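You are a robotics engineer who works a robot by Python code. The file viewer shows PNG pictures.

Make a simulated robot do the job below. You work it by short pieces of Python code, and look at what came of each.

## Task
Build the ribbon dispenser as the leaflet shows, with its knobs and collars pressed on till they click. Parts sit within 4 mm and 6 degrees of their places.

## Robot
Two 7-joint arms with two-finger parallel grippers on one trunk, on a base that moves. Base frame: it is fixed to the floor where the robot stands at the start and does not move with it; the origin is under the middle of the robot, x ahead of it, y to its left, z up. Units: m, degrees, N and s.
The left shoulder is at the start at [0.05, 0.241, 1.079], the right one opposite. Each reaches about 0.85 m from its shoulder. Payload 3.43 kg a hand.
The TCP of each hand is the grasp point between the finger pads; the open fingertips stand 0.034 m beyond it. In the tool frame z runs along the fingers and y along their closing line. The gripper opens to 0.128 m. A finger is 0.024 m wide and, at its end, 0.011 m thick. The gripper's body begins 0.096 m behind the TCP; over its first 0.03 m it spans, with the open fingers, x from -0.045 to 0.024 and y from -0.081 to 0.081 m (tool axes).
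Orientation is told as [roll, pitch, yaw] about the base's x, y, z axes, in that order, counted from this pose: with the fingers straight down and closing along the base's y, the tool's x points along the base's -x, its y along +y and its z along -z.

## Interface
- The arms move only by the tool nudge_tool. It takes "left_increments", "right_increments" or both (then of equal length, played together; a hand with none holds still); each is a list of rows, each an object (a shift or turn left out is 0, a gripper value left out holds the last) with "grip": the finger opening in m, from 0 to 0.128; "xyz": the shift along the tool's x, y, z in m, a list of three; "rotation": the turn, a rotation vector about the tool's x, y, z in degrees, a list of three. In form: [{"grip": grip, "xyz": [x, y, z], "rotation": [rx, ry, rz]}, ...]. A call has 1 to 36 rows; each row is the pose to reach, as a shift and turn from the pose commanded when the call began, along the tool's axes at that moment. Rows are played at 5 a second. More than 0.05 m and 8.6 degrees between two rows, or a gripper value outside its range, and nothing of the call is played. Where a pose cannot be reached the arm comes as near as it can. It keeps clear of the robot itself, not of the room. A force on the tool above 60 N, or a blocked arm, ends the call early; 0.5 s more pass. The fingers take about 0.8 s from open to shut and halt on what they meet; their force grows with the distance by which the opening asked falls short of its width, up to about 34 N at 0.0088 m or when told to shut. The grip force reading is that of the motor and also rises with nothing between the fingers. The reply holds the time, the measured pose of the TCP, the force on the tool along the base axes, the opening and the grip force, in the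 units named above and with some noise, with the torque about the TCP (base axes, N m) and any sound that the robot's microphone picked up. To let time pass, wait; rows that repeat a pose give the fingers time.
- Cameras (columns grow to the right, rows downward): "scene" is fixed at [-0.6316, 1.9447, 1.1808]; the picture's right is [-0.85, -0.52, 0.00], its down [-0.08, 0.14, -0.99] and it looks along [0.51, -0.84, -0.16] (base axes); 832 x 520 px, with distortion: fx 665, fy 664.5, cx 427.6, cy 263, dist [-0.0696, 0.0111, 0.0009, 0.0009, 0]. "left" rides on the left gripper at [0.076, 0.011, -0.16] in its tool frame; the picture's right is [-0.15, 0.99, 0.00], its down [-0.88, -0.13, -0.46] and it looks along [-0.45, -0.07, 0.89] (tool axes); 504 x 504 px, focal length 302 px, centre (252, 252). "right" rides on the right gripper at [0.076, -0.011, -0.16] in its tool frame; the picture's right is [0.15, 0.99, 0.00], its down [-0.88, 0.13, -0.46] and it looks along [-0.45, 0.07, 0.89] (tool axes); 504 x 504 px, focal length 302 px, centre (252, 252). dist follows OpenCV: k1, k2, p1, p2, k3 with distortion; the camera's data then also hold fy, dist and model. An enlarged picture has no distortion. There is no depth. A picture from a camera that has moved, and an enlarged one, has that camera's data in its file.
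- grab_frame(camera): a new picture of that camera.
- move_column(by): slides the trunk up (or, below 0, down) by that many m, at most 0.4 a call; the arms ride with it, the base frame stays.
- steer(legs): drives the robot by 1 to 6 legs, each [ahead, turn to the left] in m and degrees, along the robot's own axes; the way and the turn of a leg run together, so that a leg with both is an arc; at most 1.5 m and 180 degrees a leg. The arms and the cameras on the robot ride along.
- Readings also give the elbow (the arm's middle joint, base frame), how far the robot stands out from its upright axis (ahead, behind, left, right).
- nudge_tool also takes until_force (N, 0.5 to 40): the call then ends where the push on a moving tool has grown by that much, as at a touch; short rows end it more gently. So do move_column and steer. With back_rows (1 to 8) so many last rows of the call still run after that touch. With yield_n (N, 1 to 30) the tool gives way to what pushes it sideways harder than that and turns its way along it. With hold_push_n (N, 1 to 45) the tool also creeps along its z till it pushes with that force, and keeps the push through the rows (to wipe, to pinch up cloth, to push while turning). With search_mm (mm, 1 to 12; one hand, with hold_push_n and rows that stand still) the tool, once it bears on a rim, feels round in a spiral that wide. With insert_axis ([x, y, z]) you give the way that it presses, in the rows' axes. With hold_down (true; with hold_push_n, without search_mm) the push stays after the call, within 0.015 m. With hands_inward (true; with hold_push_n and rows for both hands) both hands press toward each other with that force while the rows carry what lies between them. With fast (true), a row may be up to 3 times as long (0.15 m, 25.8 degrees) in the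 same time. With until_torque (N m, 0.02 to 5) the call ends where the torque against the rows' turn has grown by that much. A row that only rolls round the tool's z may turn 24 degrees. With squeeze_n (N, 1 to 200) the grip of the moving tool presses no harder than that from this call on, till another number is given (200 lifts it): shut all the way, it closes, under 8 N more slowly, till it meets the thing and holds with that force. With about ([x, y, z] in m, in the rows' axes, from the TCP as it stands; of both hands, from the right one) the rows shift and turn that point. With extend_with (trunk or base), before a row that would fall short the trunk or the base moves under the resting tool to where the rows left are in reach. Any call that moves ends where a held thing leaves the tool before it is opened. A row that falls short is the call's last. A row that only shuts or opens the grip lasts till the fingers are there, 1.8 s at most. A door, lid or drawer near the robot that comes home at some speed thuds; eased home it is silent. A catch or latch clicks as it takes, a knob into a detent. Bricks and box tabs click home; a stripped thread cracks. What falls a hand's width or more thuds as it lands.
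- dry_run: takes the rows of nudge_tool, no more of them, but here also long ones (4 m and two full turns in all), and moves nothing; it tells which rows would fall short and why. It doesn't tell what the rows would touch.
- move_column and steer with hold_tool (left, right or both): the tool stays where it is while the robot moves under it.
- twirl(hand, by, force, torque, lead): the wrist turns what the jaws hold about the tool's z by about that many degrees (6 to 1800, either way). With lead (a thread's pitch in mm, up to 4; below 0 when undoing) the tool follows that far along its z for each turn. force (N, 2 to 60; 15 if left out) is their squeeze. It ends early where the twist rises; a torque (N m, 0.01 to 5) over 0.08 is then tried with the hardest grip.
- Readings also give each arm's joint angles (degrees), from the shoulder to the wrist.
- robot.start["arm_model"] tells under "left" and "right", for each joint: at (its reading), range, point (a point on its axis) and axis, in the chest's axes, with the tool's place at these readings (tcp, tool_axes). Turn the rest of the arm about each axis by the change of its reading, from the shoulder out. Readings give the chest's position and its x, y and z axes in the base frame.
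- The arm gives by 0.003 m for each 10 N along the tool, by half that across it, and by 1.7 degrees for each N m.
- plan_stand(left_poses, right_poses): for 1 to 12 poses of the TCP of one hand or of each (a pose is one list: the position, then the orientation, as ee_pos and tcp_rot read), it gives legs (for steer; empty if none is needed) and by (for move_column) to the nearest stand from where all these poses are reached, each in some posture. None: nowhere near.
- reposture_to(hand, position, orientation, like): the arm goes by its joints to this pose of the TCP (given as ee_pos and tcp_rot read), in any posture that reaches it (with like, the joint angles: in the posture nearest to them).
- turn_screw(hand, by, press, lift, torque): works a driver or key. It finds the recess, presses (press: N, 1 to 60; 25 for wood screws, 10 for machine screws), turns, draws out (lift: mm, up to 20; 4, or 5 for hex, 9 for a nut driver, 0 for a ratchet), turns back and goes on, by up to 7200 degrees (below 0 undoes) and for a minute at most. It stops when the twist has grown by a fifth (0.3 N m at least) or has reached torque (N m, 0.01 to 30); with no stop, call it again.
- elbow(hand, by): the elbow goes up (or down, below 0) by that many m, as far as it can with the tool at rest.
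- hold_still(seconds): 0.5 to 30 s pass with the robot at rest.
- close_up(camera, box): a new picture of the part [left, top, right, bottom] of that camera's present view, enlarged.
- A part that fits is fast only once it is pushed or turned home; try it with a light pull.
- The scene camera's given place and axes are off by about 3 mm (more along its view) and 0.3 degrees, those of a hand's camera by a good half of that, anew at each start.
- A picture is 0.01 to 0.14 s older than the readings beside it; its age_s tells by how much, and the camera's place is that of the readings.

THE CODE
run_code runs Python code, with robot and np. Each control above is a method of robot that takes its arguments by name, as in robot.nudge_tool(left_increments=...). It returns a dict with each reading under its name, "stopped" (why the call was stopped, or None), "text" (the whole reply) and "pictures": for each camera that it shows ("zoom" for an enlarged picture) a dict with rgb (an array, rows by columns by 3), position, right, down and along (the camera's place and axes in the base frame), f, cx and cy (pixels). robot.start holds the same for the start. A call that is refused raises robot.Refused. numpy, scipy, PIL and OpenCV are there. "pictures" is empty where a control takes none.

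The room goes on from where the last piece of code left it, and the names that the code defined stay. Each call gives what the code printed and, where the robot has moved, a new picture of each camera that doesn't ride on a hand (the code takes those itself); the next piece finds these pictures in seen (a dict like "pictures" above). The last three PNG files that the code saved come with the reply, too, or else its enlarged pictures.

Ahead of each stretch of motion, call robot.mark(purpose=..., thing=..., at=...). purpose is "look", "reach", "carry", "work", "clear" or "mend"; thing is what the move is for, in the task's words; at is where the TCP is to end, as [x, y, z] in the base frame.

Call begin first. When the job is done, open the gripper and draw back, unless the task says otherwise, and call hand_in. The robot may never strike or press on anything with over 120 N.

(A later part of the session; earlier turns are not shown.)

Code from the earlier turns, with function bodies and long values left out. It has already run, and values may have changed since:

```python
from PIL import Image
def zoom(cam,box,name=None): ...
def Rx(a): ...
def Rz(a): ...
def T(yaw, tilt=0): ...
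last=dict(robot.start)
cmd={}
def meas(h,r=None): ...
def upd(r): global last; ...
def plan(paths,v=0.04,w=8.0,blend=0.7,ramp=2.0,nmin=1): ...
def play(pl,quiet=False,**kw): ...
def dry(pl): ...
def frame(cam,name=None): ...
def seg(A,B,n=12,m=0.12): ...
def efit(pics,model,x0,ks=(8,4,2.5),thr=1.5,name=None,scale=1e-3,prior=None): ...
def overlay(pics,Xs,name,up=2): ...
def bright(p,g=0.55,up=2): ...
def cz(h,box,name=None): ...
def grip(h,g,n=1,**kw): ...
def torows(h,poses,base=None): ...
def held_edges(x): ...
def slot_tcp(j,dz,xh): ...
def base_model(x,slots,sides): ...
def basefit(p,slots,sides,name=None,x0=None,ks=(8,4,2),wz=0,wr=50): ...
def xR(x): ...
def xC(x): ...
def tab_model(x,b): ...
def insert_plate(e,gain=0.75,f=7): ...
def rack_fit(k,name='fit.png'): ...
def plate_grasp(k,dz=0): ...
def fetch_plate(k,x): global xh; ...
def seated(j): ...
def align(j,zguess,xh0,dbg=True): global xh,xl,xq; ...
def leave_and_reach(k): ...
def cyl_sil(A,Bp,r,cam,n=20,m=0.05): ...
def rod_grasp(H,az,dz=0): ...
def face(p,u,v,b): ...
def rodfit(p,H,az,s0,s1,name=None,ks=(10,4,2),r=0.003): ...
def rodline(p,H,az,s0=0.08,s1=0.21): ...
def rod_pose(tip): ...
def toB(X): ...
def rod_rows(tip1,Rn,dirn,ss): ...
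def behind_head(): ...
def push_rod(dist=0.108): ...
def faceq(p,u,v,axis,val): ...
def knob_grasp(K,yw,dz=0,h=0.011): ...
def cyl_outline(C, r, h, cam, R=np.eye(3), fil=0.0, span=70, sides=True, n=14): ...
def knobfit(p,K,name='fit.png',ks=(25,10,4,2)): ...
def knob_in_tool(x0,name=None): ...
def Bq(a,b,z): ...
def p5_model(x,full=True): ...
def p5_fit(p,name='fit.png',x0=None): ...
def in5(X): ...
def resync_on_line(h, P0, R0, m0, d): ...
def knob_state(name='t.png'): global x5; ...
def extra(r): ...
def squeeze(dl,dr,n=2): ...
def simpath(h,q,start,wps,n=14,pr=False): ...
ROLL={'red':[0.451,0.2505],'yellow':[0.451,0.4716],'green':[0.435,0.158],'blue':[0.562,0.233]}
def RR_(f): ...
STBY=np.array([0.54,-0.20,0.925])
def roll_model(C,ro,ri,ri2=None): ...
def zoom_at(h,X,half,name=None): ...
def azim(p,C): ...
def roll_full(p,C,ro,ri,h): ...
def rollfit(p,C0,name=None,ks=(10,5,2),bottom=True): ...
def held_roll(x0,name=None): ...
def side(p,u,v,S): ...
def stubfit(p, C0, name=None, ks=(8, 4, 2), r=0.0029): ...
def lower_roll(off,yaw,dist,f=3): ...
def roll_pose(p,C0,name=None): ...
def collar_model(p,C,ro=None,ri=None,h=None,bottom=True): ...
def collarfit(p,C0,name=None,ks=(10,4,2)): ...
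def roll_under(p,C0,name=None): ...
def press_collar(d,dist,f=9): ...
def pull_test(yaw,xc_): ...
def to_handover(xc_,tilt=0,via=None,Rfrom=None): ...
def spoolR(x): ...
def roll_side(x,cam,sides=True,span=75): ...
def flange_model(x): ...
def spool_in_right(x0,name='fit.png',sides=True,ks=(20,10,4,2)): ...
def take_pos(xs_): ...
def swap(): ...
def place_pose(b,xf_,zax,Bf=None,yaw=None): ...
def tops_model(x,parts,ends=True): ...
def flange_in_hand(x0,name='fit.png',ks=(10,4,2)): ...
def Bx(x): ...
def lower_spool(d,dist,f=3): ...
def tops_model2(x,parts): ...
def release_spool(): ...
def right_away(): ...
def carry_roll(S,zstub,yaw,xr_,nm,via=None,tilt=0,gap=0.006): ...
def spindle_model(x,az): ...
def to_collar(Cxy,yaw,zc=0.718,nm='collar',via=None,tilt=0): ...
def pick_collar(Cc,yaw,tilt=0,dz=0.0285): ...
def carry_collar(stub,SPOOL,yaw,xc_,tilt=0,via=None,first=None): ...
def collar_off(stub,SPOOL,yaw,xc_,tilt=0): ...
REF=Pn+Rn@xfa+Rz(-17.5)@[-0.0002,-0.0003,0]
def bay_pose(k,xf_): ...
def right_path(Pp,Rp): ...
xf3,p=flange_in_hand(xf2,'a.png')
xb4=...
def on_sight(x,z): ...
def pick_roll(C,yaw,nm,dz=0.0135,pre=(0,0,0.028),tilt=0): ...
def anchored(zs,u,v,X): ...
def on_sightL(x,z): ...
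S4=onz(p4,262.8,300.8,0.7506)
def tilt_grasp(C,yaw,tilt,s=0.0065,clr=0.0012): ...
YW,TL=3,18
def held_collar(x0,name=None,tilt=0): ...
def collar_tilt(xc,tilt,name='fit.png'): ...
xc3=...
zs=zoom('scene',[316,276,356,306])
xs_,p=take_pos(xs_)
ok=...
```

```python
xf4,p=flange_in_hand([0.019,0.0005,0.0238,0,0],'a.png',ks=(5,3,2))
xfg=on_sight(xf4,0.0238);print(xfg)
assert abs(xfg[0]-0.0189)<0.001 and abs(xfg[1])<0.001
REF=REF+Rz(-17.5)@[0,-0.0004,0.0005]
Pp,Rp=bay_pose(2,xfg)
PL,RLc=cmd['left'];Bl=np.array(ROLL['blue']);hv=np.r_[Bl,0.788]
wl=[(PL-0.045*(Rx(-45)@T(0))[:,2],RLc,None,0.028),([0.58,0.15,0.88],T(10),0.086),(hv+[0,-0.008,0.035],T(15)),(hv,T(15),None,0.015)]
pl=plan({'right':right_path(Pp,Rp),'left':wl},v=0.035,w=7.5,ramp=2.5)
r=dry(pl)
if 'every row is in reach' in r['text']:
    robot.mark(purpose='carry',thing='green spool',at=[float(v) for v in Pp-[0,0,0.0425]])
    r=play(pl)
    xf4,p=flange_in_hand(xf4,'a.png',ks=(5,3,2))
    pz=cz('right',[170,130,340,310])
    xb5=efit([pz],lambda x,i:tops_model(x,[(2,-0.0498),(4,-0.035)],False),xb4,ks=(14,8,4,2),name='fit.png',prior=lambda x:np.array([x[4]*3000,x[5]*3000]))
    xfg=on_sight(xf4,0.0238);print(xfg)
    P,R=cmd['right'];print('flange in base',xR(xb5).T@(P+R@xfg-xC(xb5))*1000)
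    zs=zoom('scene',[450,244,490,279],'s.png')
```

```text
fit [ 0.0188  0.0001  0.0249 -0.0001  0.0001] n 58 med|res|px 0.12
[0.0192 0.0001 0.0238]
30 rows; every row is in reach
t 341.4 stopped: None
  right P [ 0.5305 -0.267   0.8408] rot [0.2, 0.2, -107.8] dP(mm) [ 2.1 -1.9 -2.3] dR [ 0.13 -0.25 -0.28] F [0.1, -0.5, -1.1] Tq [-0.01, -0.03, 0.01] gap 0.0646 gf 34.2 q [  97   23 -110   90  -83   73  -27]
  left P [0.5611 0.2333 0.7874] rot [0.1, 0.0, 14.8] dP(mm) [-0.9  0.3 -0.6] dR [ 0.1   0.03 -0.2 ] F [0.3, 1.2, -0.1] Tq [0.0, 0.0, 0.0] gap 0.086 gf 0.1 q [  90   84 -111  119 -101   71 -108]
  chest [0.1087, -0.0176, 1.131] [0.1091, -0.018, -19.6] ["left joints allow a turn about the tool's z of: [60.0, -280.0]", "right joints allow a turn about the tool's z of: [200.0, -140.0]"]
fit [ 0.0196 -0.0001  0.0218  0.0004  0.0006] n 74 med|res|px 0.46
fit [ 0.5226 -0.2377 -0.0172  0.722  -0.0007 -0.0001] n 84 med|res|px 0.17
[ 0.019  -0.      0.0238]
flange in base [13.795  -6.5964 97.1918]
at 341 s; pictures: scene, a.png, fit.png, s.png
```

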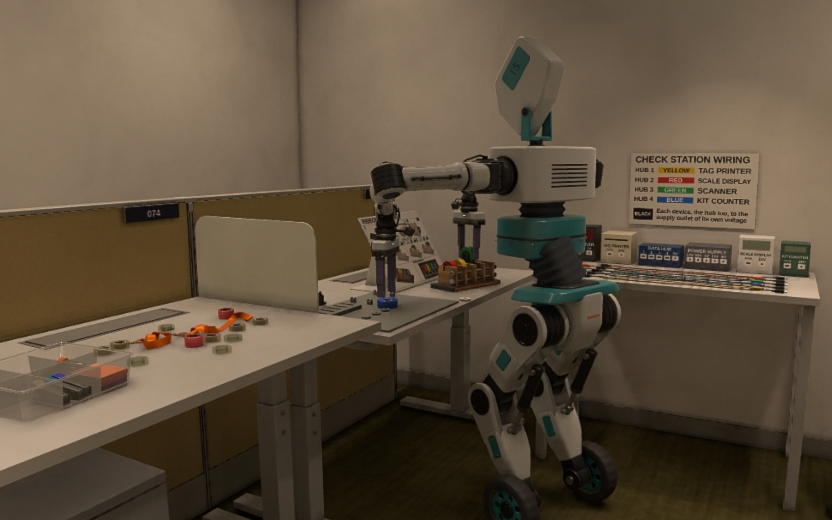

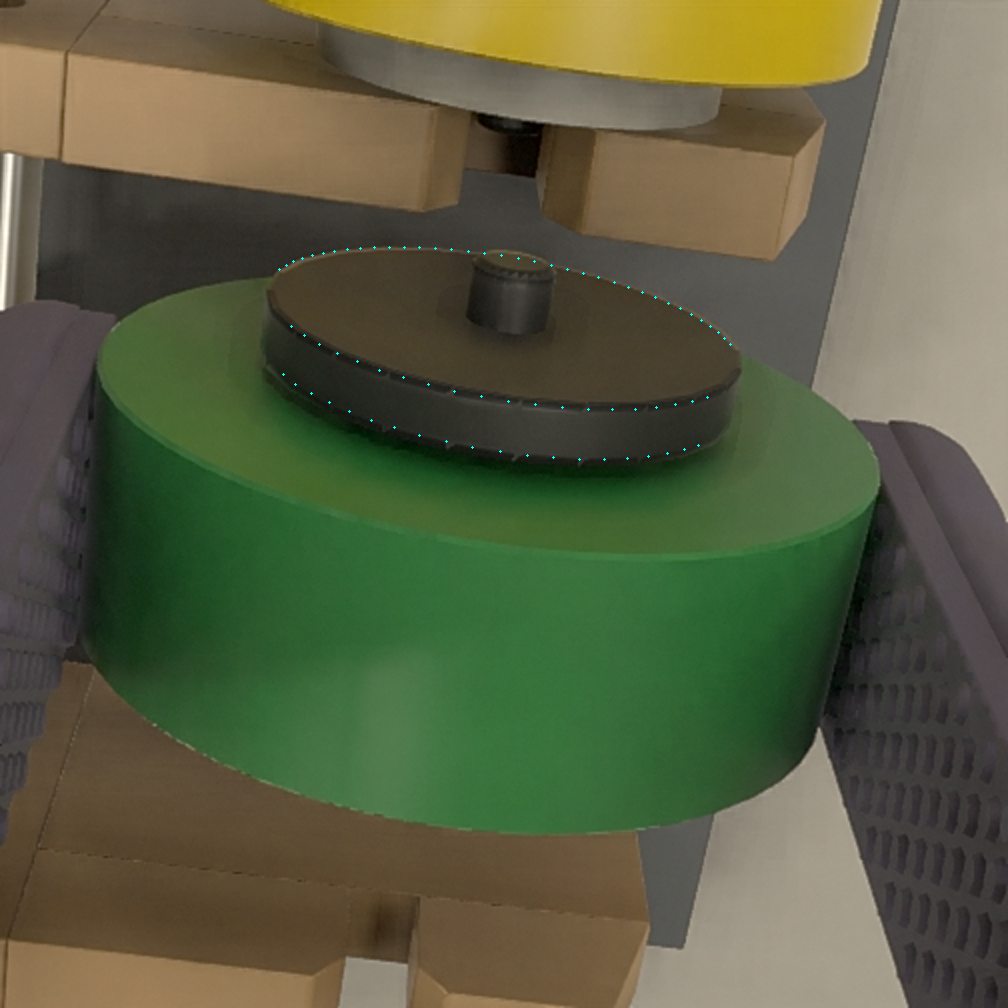

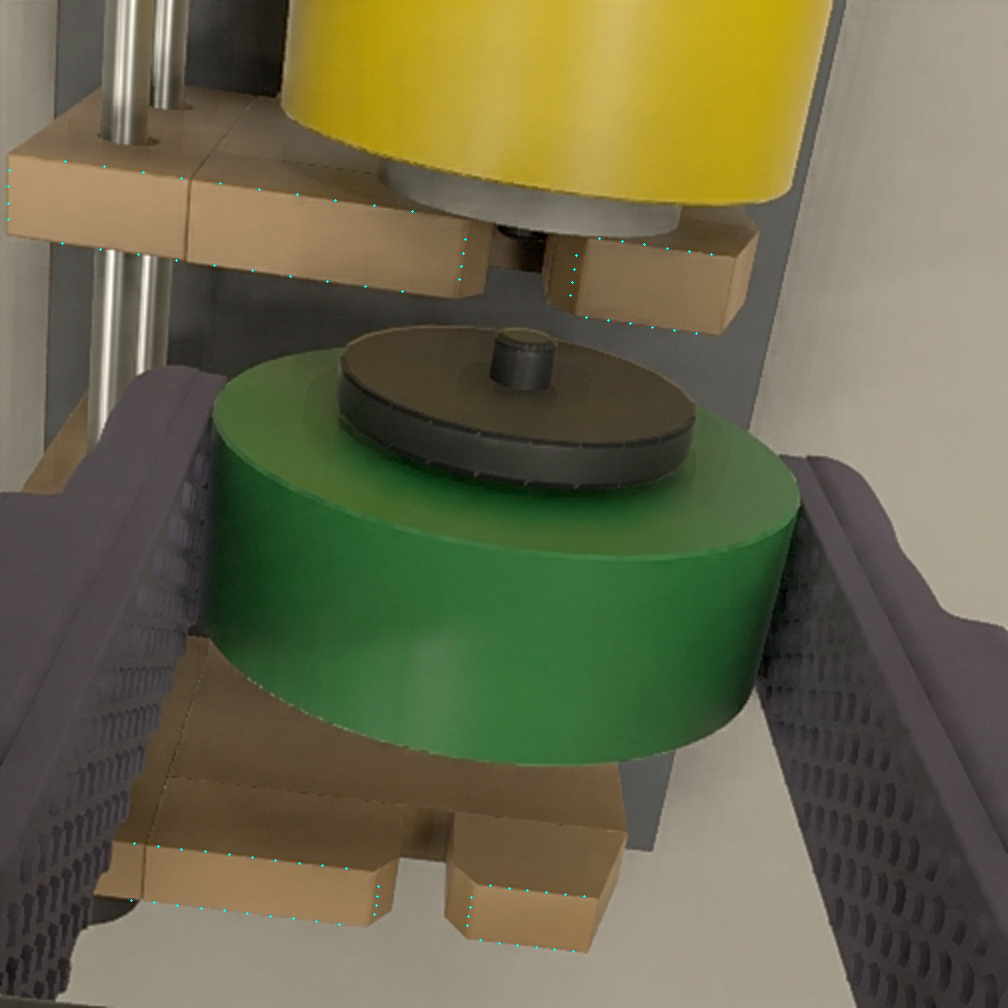

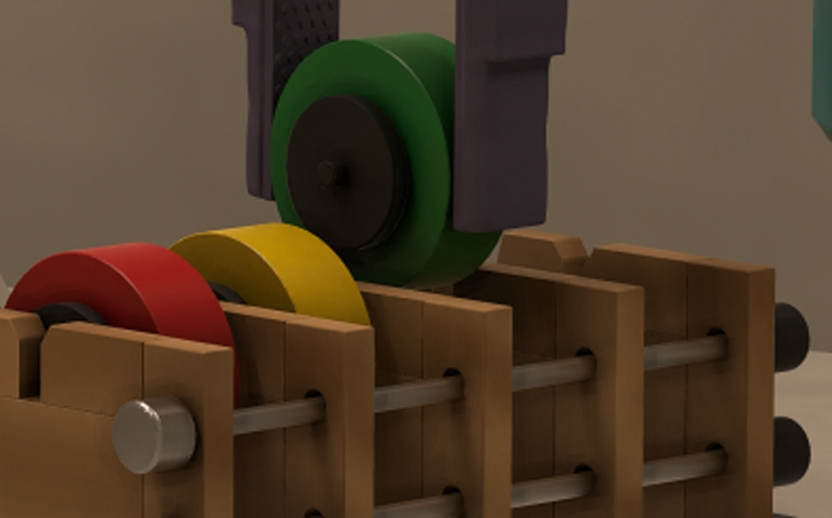

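```python
r=lower_spool(Rz(-17.5)@[-0.0003,0.0007,0],0.0423)
pz=cz('right',[190,150,330,290]);Image.fromarray(bright(pz,0.5,2)).save('z.png')
zs=zoom('scene',[440,255,490,295],'s.png')
```

```text
t 343.2 stopped: stopped in row 7 (right hand): the force on the tool changed by as much as was asked; the commanded pose now lies on the row's line, as far along as the tool got
  right P [ 0.5304 -0.265   0.8316] rot [0.3, 0.2, -107.8] dP(mm) [0. 0. 0.] dR [0. 0. 0.] F [-0.8, -0.1, 0.4] Tq [0.02, 0.02, 0.01] gap 0.0646 gf 34.2 q [  97   22 -111   90  -83   71  -27]
  chest [0.109, -0.0191, 1.1295] [0.1091, -0.018, -19.6] ["right joints allow a turn about the tool's z of: [200.0, -140.0]", "stopped in row 7 (right hand): the force on the tool changed by as much as was asked; the commanded pose now lies on the row's line, as far along as the tool got"]
sank 9.199999999999985 ["stopped in row 7 (right hand): the force on the tool changed by as much as was asked; the commanded pose now lies on the row's line, as far along as the tool got"]
at 343 s; pictures: scene, z.png, s.png
```

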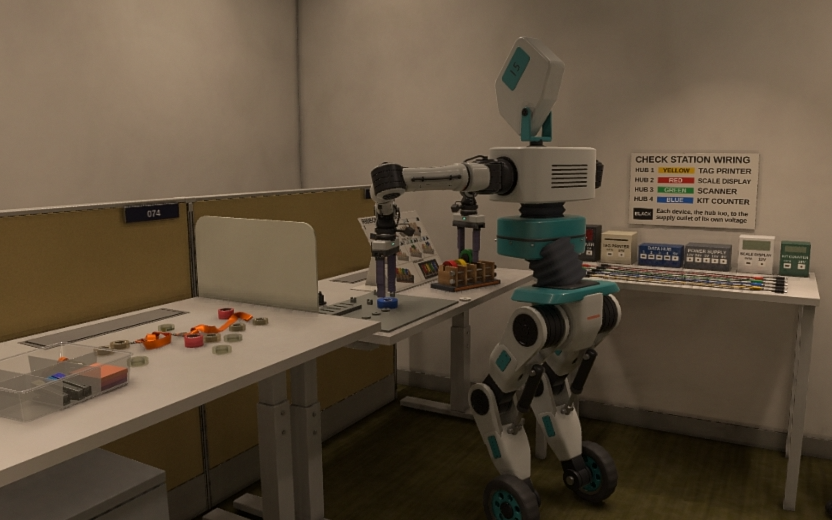

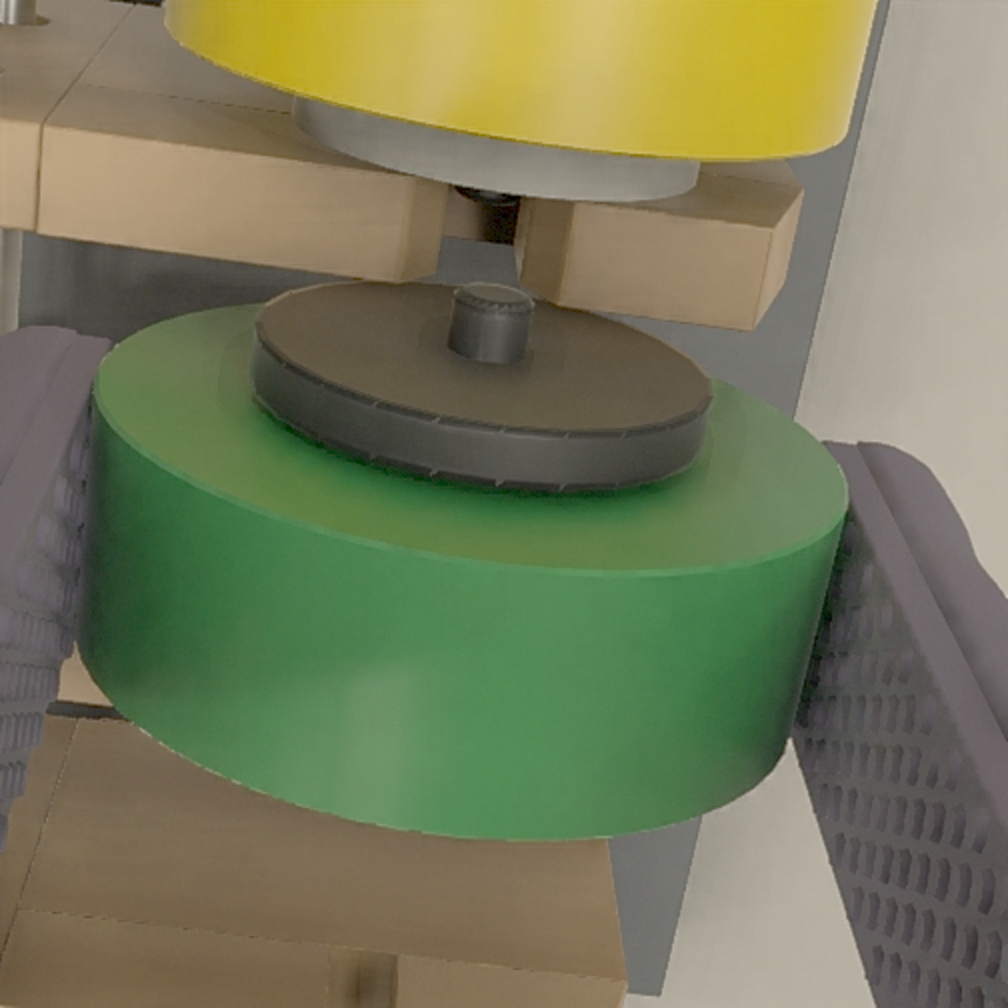

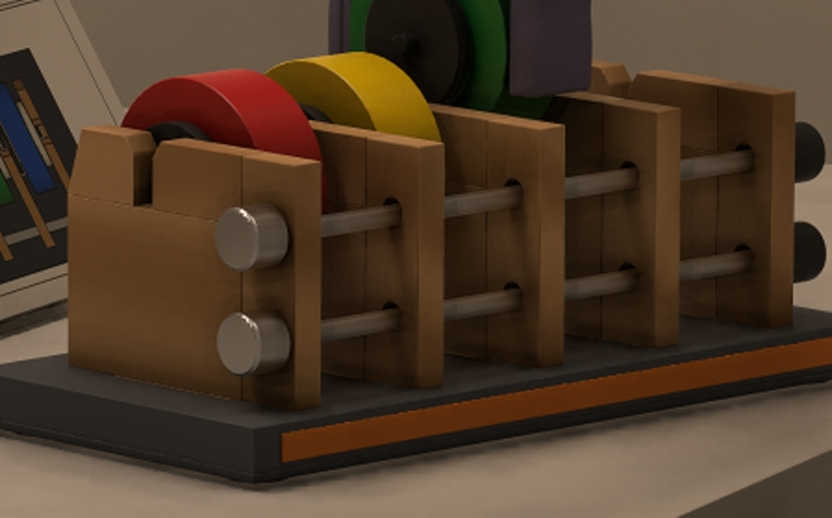

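```python
xf5,p=flange_in_hand(xf4,'a.png',ks=(5,3,2));print(on_sight(xf5,0.0238),on_sight(xf5,0.0228))
pz=cz('right',[170,130,340,320])
def edge_model(x):
    return tops_model(np.r_[x[:4],0,0],[(2,-0.0498),(4,-0.035)],False)
xb6=efit([pz],lambda x,i:edge_model(x),xb5[:4],ks=(14,8,4,2),name='fit.png');xb6=np.r_[xb6,0,0]
P,R=cmd['right'];print('flange in base',xR(xb6).T@(P+R@on_sight(xf5,0.0232)-xC(xb6))*1000)
p2=cz('right',[228,170,288,215]);Image.fromarray(bright(p2,0.5,2)).save('z.png')
```

```text
fit [ 0.0191 -0.0002  0.0221  0.0005  0.0004] n 74 med|res|px 0.38
[ 0.0186 -0.0001  0.0238] [ 0.0189 -0.0002  0.0228]
fit [ 0.5223 -0.2372 -0.0173  0.7246] n 84 med|res|px 0.27
flange in base [13.6933 -5.3811 86.0469]
at 343 s; pictures: a.png, fit.png, z.png
```

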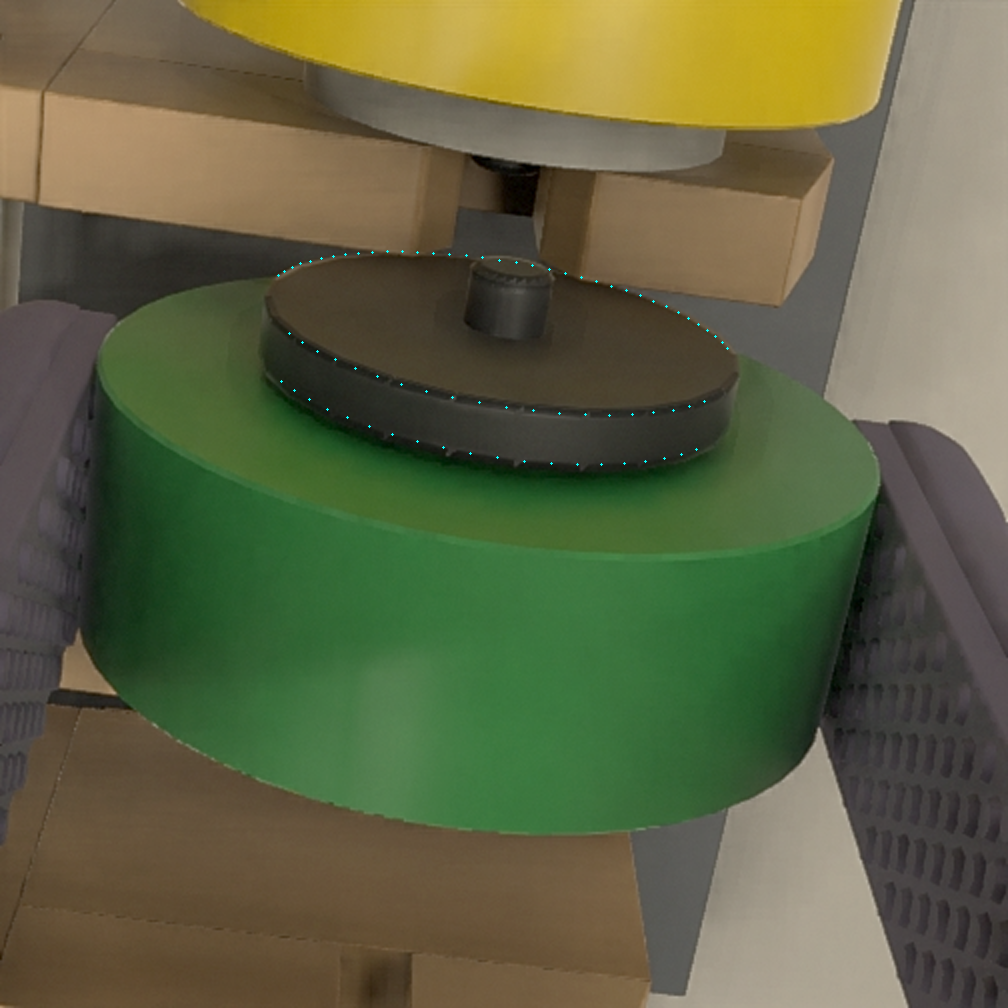

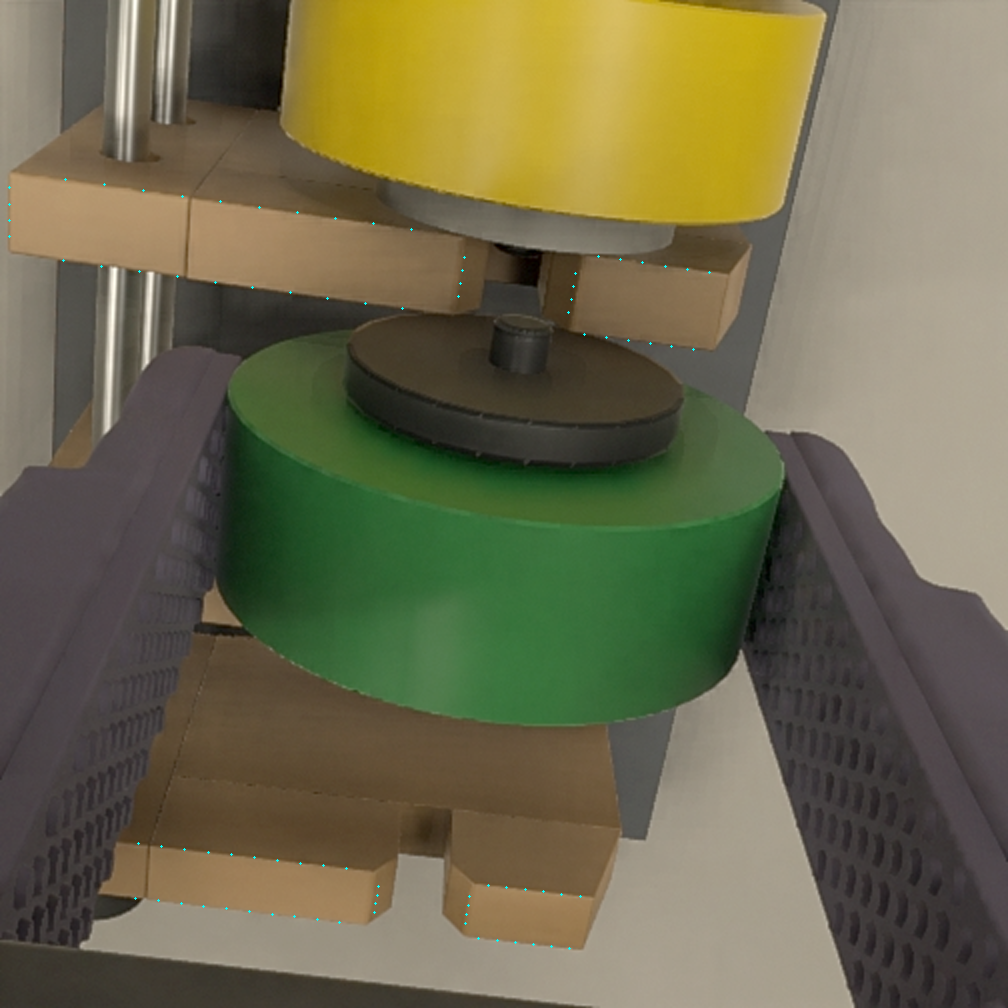

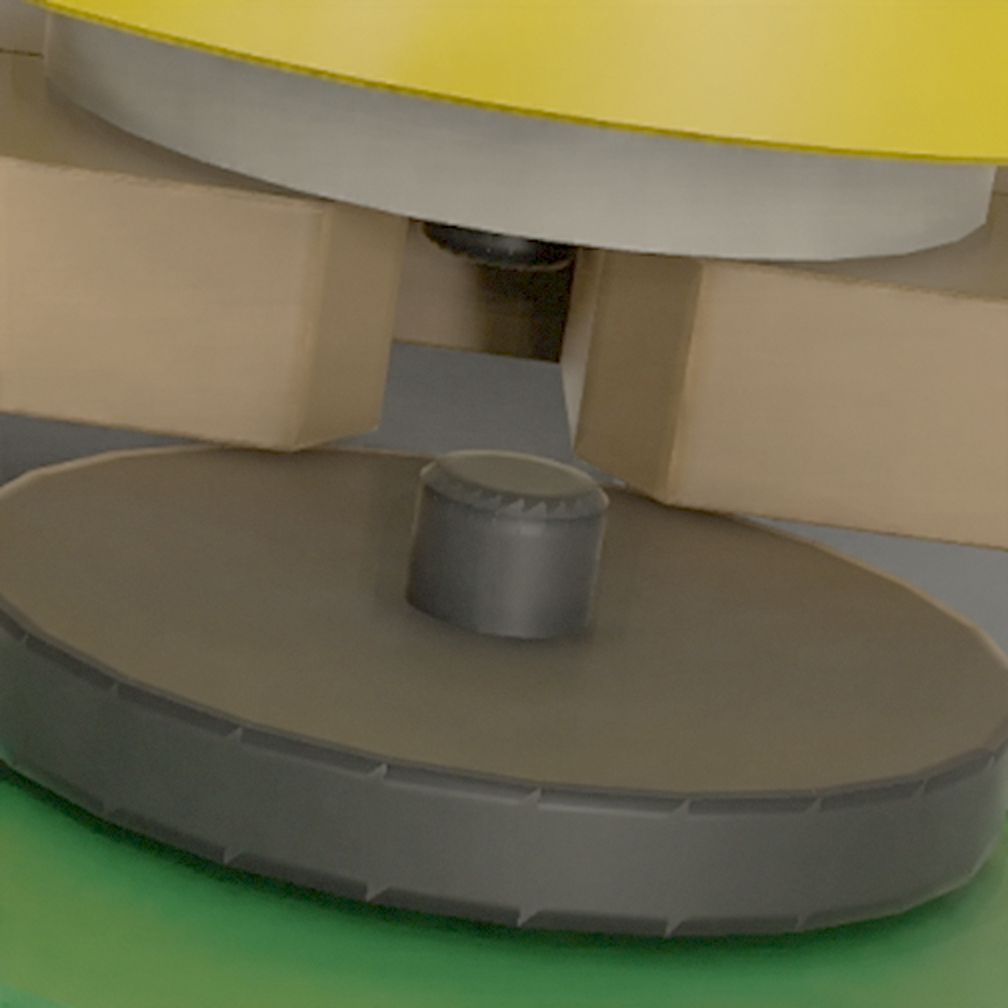

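```python
p2=cz('right',[190,240,250,300])
f=Bx(xb6)
X=np.vstack([seg(f(-0.045,-0.053,0.07),f(0,-0.053,0.07),30)[0],seg(f(-0.045,-0.043,0.07),f(0,-0.043,0.07),30)[0]])
overlay([p2],[X],'fit.png')
zs=zoom('scene',[458,252,490,280]);Image.fromarray(bright(zs,0.55,1)).save('s.png')
r=upd(robot.hold_still(seconds=0.6));print(r['right_force'],r['right_wrist_torque'])
```

```text
[0.4, -0.1, -0.6] [0.0, 0.03, 0.03]
at 344 s; pictures: scene, fit.png, s.png
```

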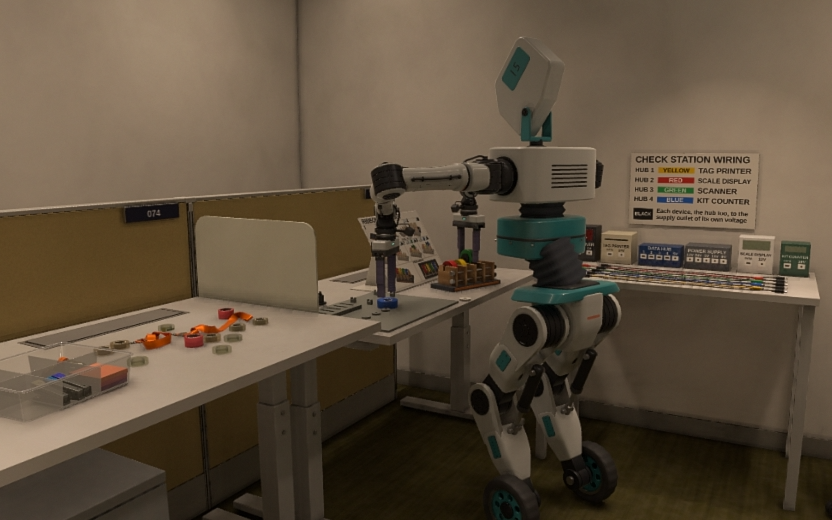

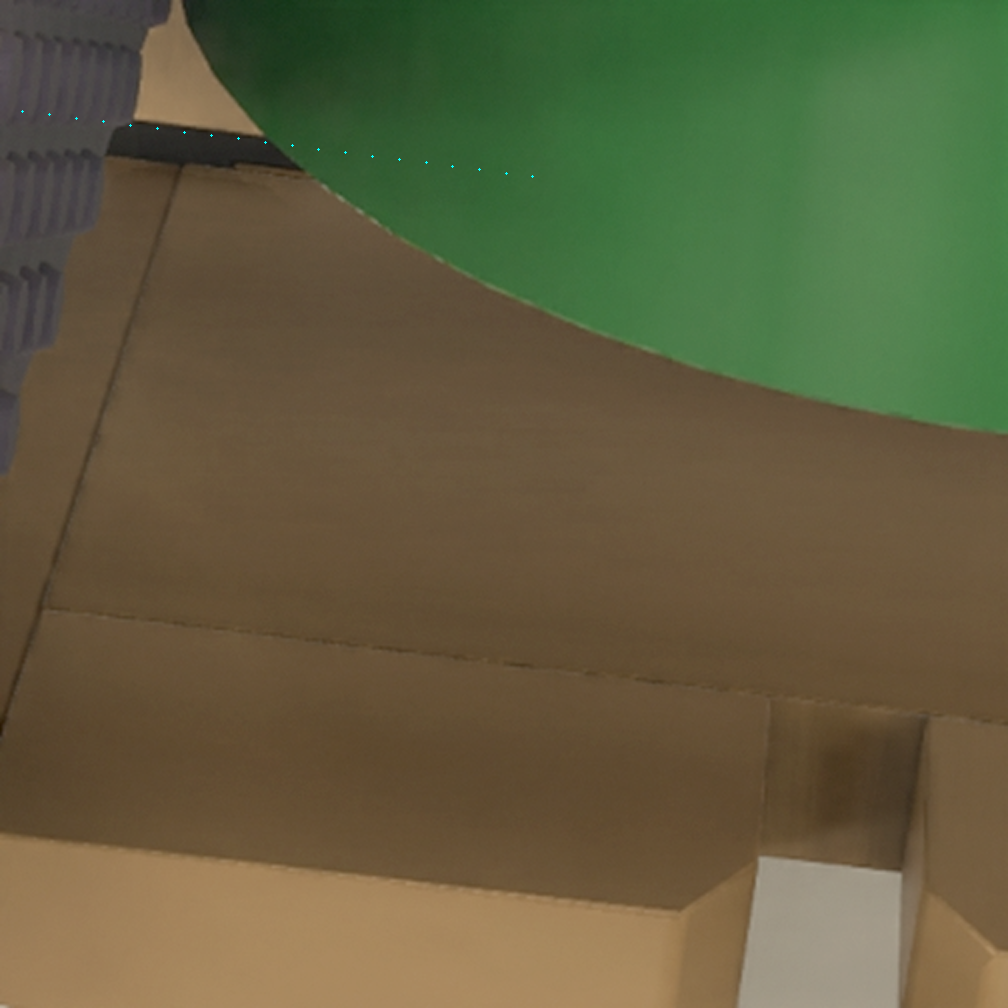

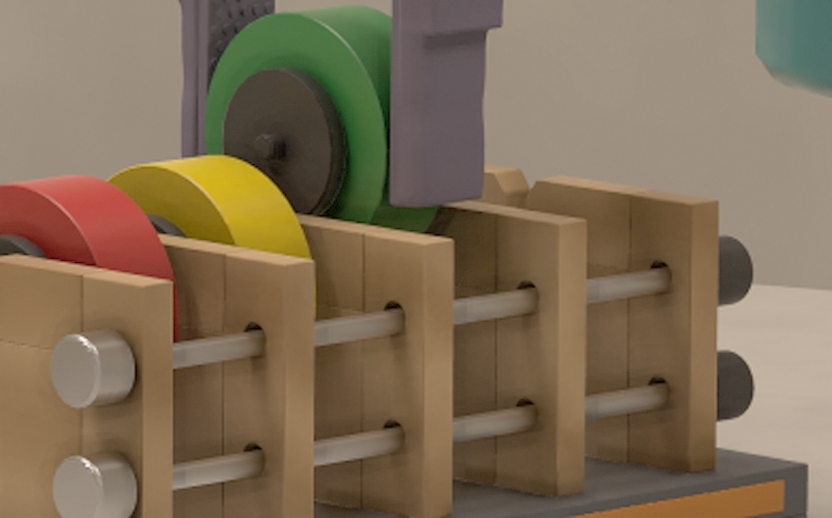

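```python
P,R=cmd['right'];z0_=meas('right')[0][2];d=Rz(-17.5)@[-0.0003,-0.0004,0];dist=0.033
zs_=[0.001,0.0035,0.007,0.0115,0.016,0.0205,0.025,0.029,0.0315,dist,dist+0.0012]
r=play({'right':[(P+d-[0,0,z],R,None) for z in zs_]},until_force=3)
s=z0_-meas('right')[0][2];print('sank',s*1000)
if r['stopped']: cmd['right']=(P+d-[0,0,s],R)
pz=cz('right',[190,150,330,290]);Image.fromarray(bright(pz,0.5,2)).save('z.png')
zs=zoom('scene',[440,255,490,295],'s.png')
```

```text
t 346.4 stopped: None
  right P [ 0.5306 -0.2657  0.7975] rot [0.3, 0.2, -107.8] dP(mm) [ 2.7 -1.1 -2.2] dR [ 0.1  -0.35 -0.28] F [-0.3, -0.3, -1.1] Tq [0.01, 0.01, 0.01] gap 0.0646 gf 33.9 q [  94   21 -113   88  -86   68  -27]
  chest [0.1089, -0.019, 1.1295] [0.1091, -0.018, -19.6] ["right joints allow a turn about the tool's z of: [200.0, -140.0]"]
sank 34.10000000000002
at 346 s; pictures: scene, z.png, s.png
```

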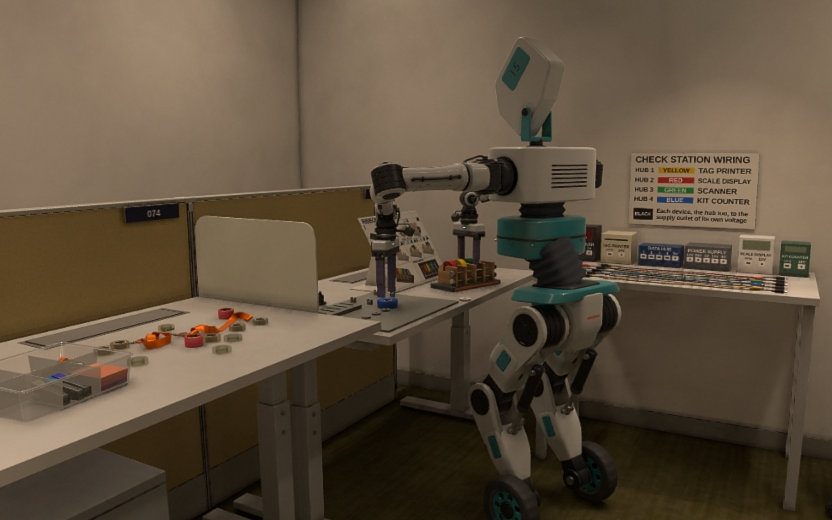

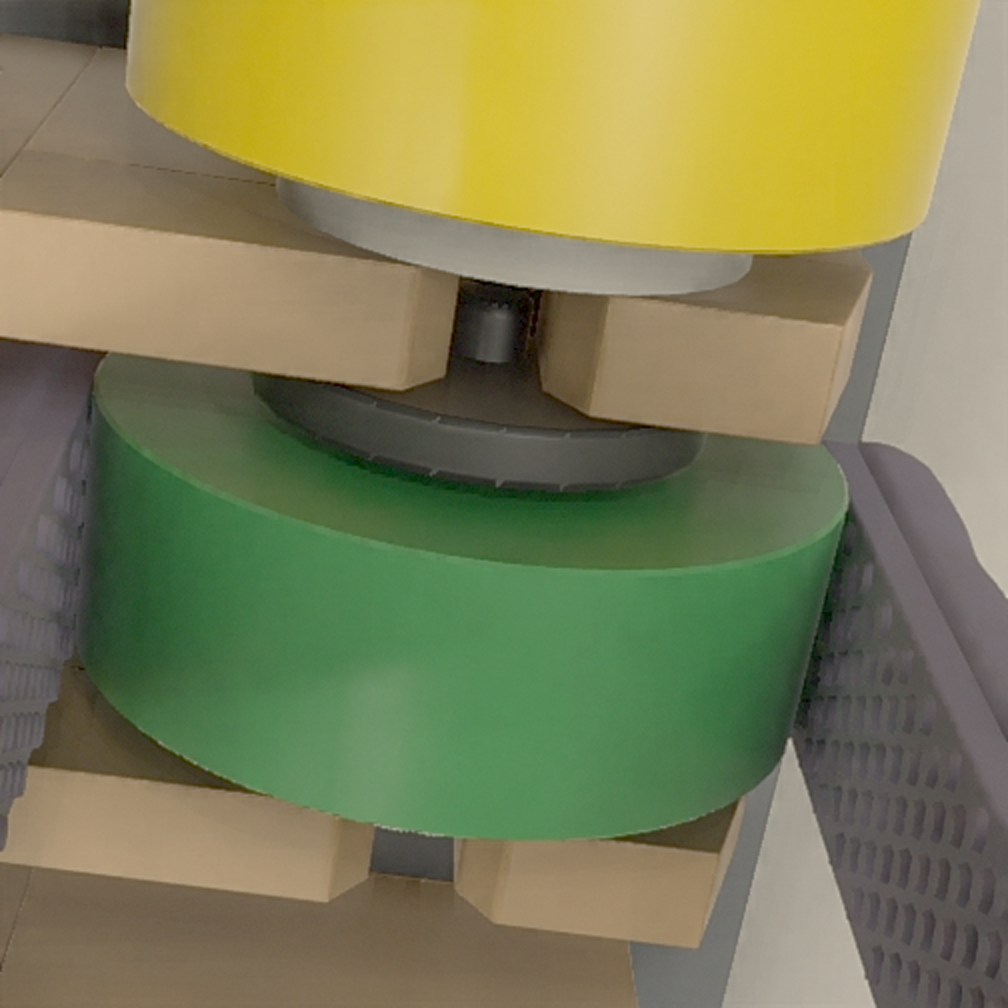

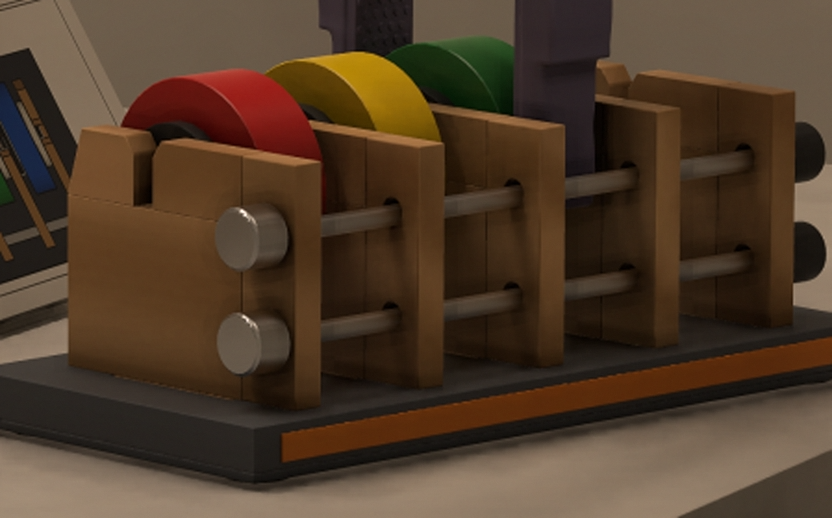

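```python
robot.mark(purpose='clear',thing='green spool',at=[float(v) for v in STBY])
r=grip('right',0.0705,quiet=True);print('F',r['right_force'],r['right_finger_gap'],extra(r))
pz=cz('right',[190,150,330,290]);Image.fromarray(bright(pz,0.5,2)).save('z.png')
r=right_away()
zs=zoom('scene',[432,255,502,299],'s.png')
p=zoom_at('left',[Bl[0],Bl[1],0.734],80)
Cb=rollfit(p,[Bl[0],Bl[1],0.734],'fit.png',ks=(25,10,5,2))
```

```text
F [0.6, -0.2, -0.6] 0.0706 []
31 rows; every row is in reach
t 353.8 stopped: None
  right P [ 0.5411 -0.2024  0.9219] rot [-0.1, -45.0, 89.8] dP(mm) [ 1.1 -2.4 -3.1] dR [-0.   -0.07 -0.27] F [0.3, -0.5, 0.0] Tq [-0.02, 0.0, -0.01] gap 0.0946 gf 0.1 q [  98   32 -111   84  -35   59  100]
  chest [0.1092, -0.0194, 1.1308] [0.1091, -0.018, -19.6] ["right joints allow a turn about the tool's z of: [100.0, -290.0]"]
fit [0.5603 0.2337 0.7354] n 102 med|res|px 0.23
at 354 s; pictures: scene, z.png, s.png, fit.png
```

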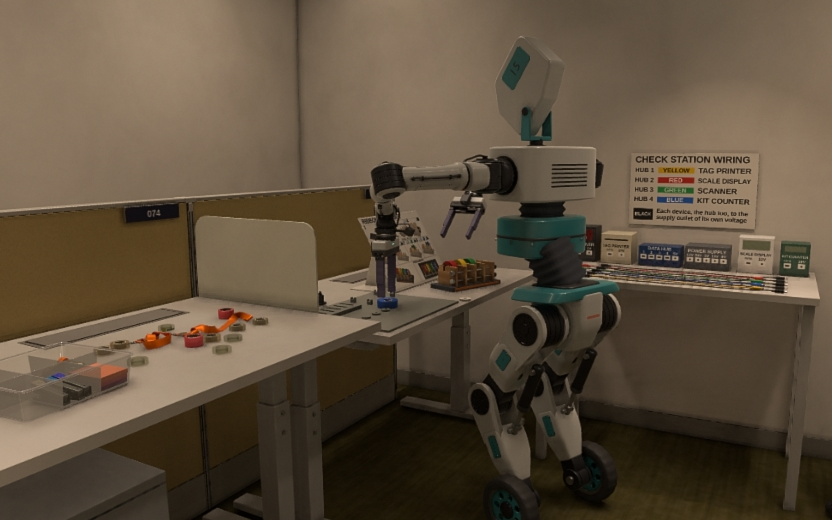

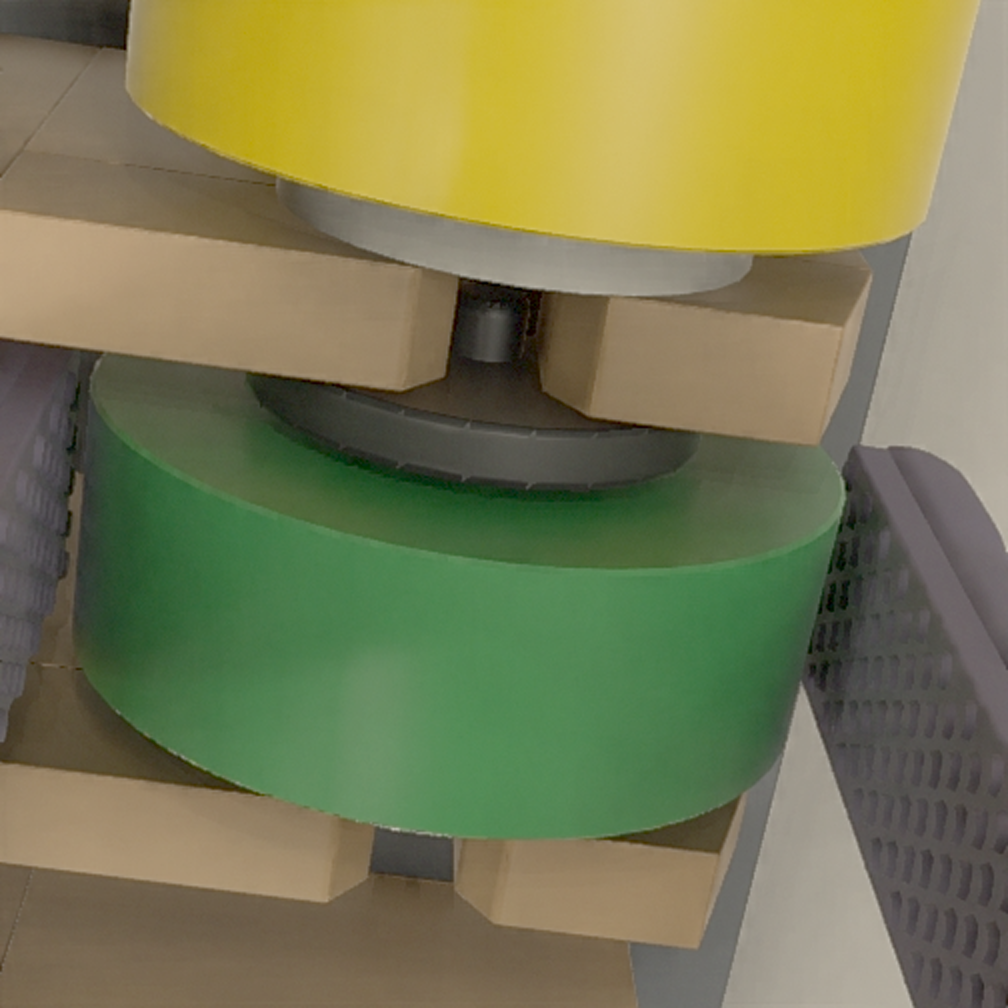

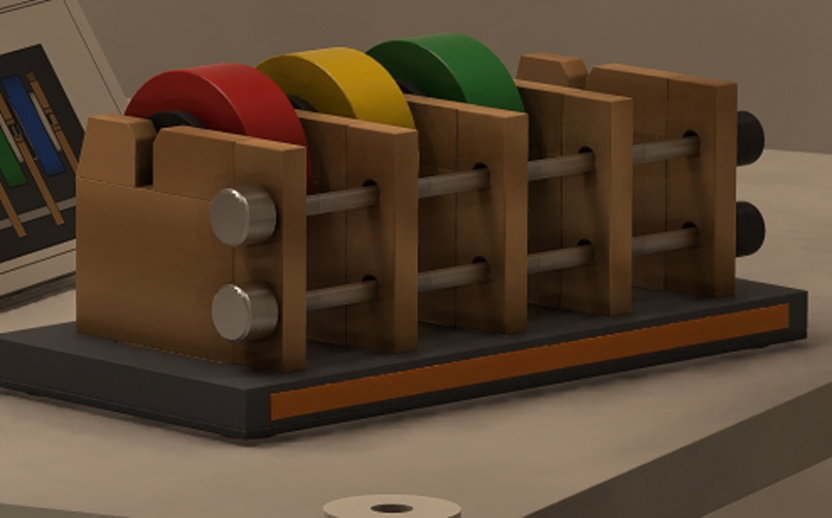

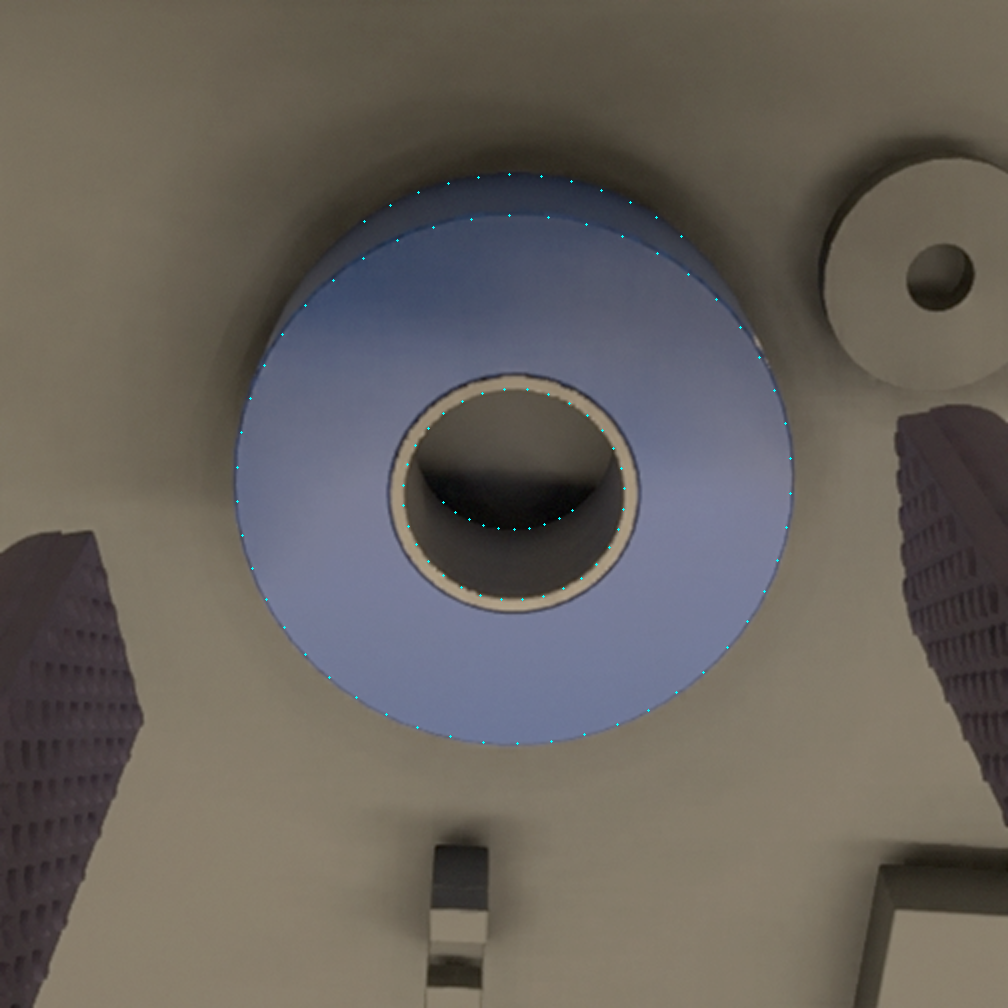

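```python
xr_=pick_roll(Cb,15,'blue',0.0205,pre=(0,0,0.022));print(xr_)
if xr_ is not None:
    P,R=cmd['left'];S4t=S4+[-0.0008,0,0]
    Pt=S4t+[0,0,-0.0115+0.0035+0.024]-Rz(15)@xr_
    wps=[(P+[0.0,0,0.022],R,None,0.012),(P+[0.02,0.005,0.058],R,None,0.022),(Pt+[-0.04,-0.01,0.036],R),(Pt+[0,0,0.028],R,None,0.016),(Pt+[0,0,0.014],R,None,0.007),(Pt,R,None,0.005)]
    pl=plan({'left':wps},v=0.035);r=dry(pl)
    for q in pl['left'][-9:]: print(np.round((q[0]-Pt)*1000,1))
```

```text
6 rows; every row is in reach
fit [-0.      0.0001 -0.02  ] n 78 med|res|px 0.28
t 356.7 stopped: None
  left P [0.5585 0.2347 0.7547] rot [0.1, 0.0, 14.8] dP(mm) [-1.8  1.  -1.2] dR [ 0.1   0.03 -0.2 ] F [0.2, 0.1, -0.7] Tq [0.0, 0.02, 0.01] gap 0.0636 gf 34.1 q [  86   81 -113  117 -104   66 -107]
  chest [0.1092, -0.0193, 1.1308] [0.1091, -0.018, -19.6] ["left joints allow a turn about the tool's z of: [60.0, -280.0]"]
fit [-0.0005 -0.0003 -0.0189] n 79 med|res|px 0.45
[-0.0005 -0.0003 -0.0189]
19 rows; every row is in reach
[-28.6  -7.2  33.4]
[-13.9  -3.5  30.5]
[-3.8 -0.9 26.5]
[-0.4 -0.1 20.9]
[-0.  -0.  14.8]
[0.  0.  9.5]
[0.  0.  4.7]
[0.  0.  1.2]
[0. 0. 0.]
at 357 s; pictures: scene, fit.png
```

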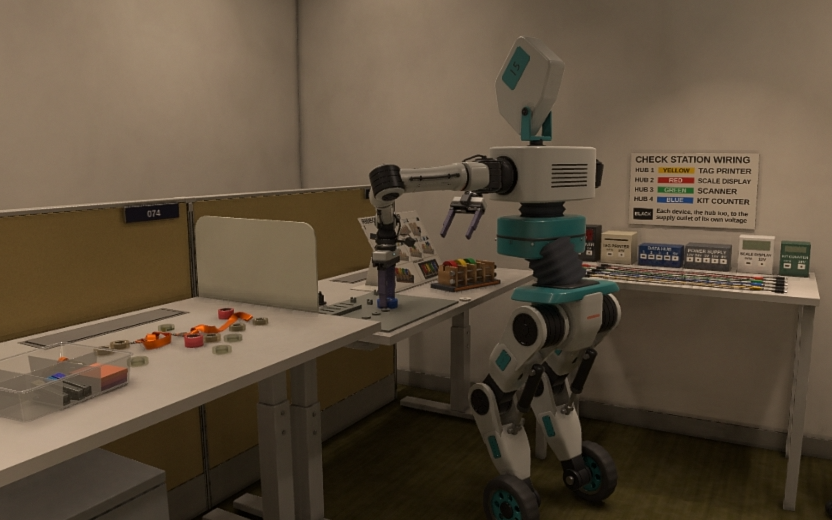

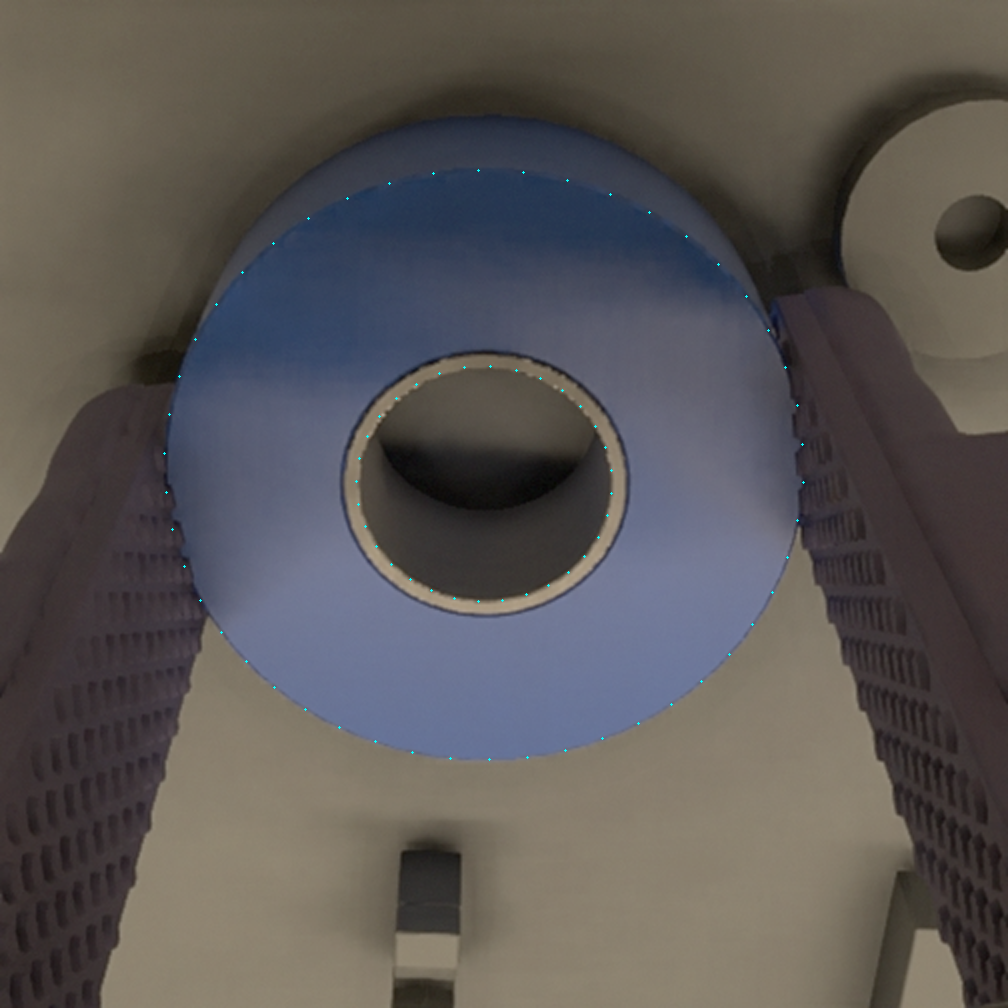

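```python
robot.mark(purpose='carry',thing='blue roll',at=[float(v) for v in Pt-[0,0,0.028]])
r=play(pl)
xr2=held_roll(xr_)
p=cz('left',[212,190,296,274]);Image.fromarray(bright(p,0.5,2)).save('z.png')
zs=zoom('scene',[304,280,344,310]);Image.fromarray(bright(zs,0.55,1)).save('s.png')
```

```text
t 361.0 stopped: None
  left P [0.7874 0.2957 0.7843] rot [0.1, 0.0, 14.8] dP(mm) [ 0.9 -0.5 -1.2] dR [ 0.1   0.03 -0.2 ] F [-0.2, 0.5, -1.0] Tq [-0.02, 0.04, 0.02] gap 0.0636 gf 34.0 q [  84   54 -105   50  -80   73 -150]
  chest [0.1088, -0.0187, 1.1283] [0.1091, -0.018, -19.6] ["left joints allow a turn about the tool's z of: [20.0, -320.0]"]
fit [-0.0006 -0.0002 -0.0187] n 79 med|res|px 0.24
at 361 s; pictures: scene, z.png, s.png
```

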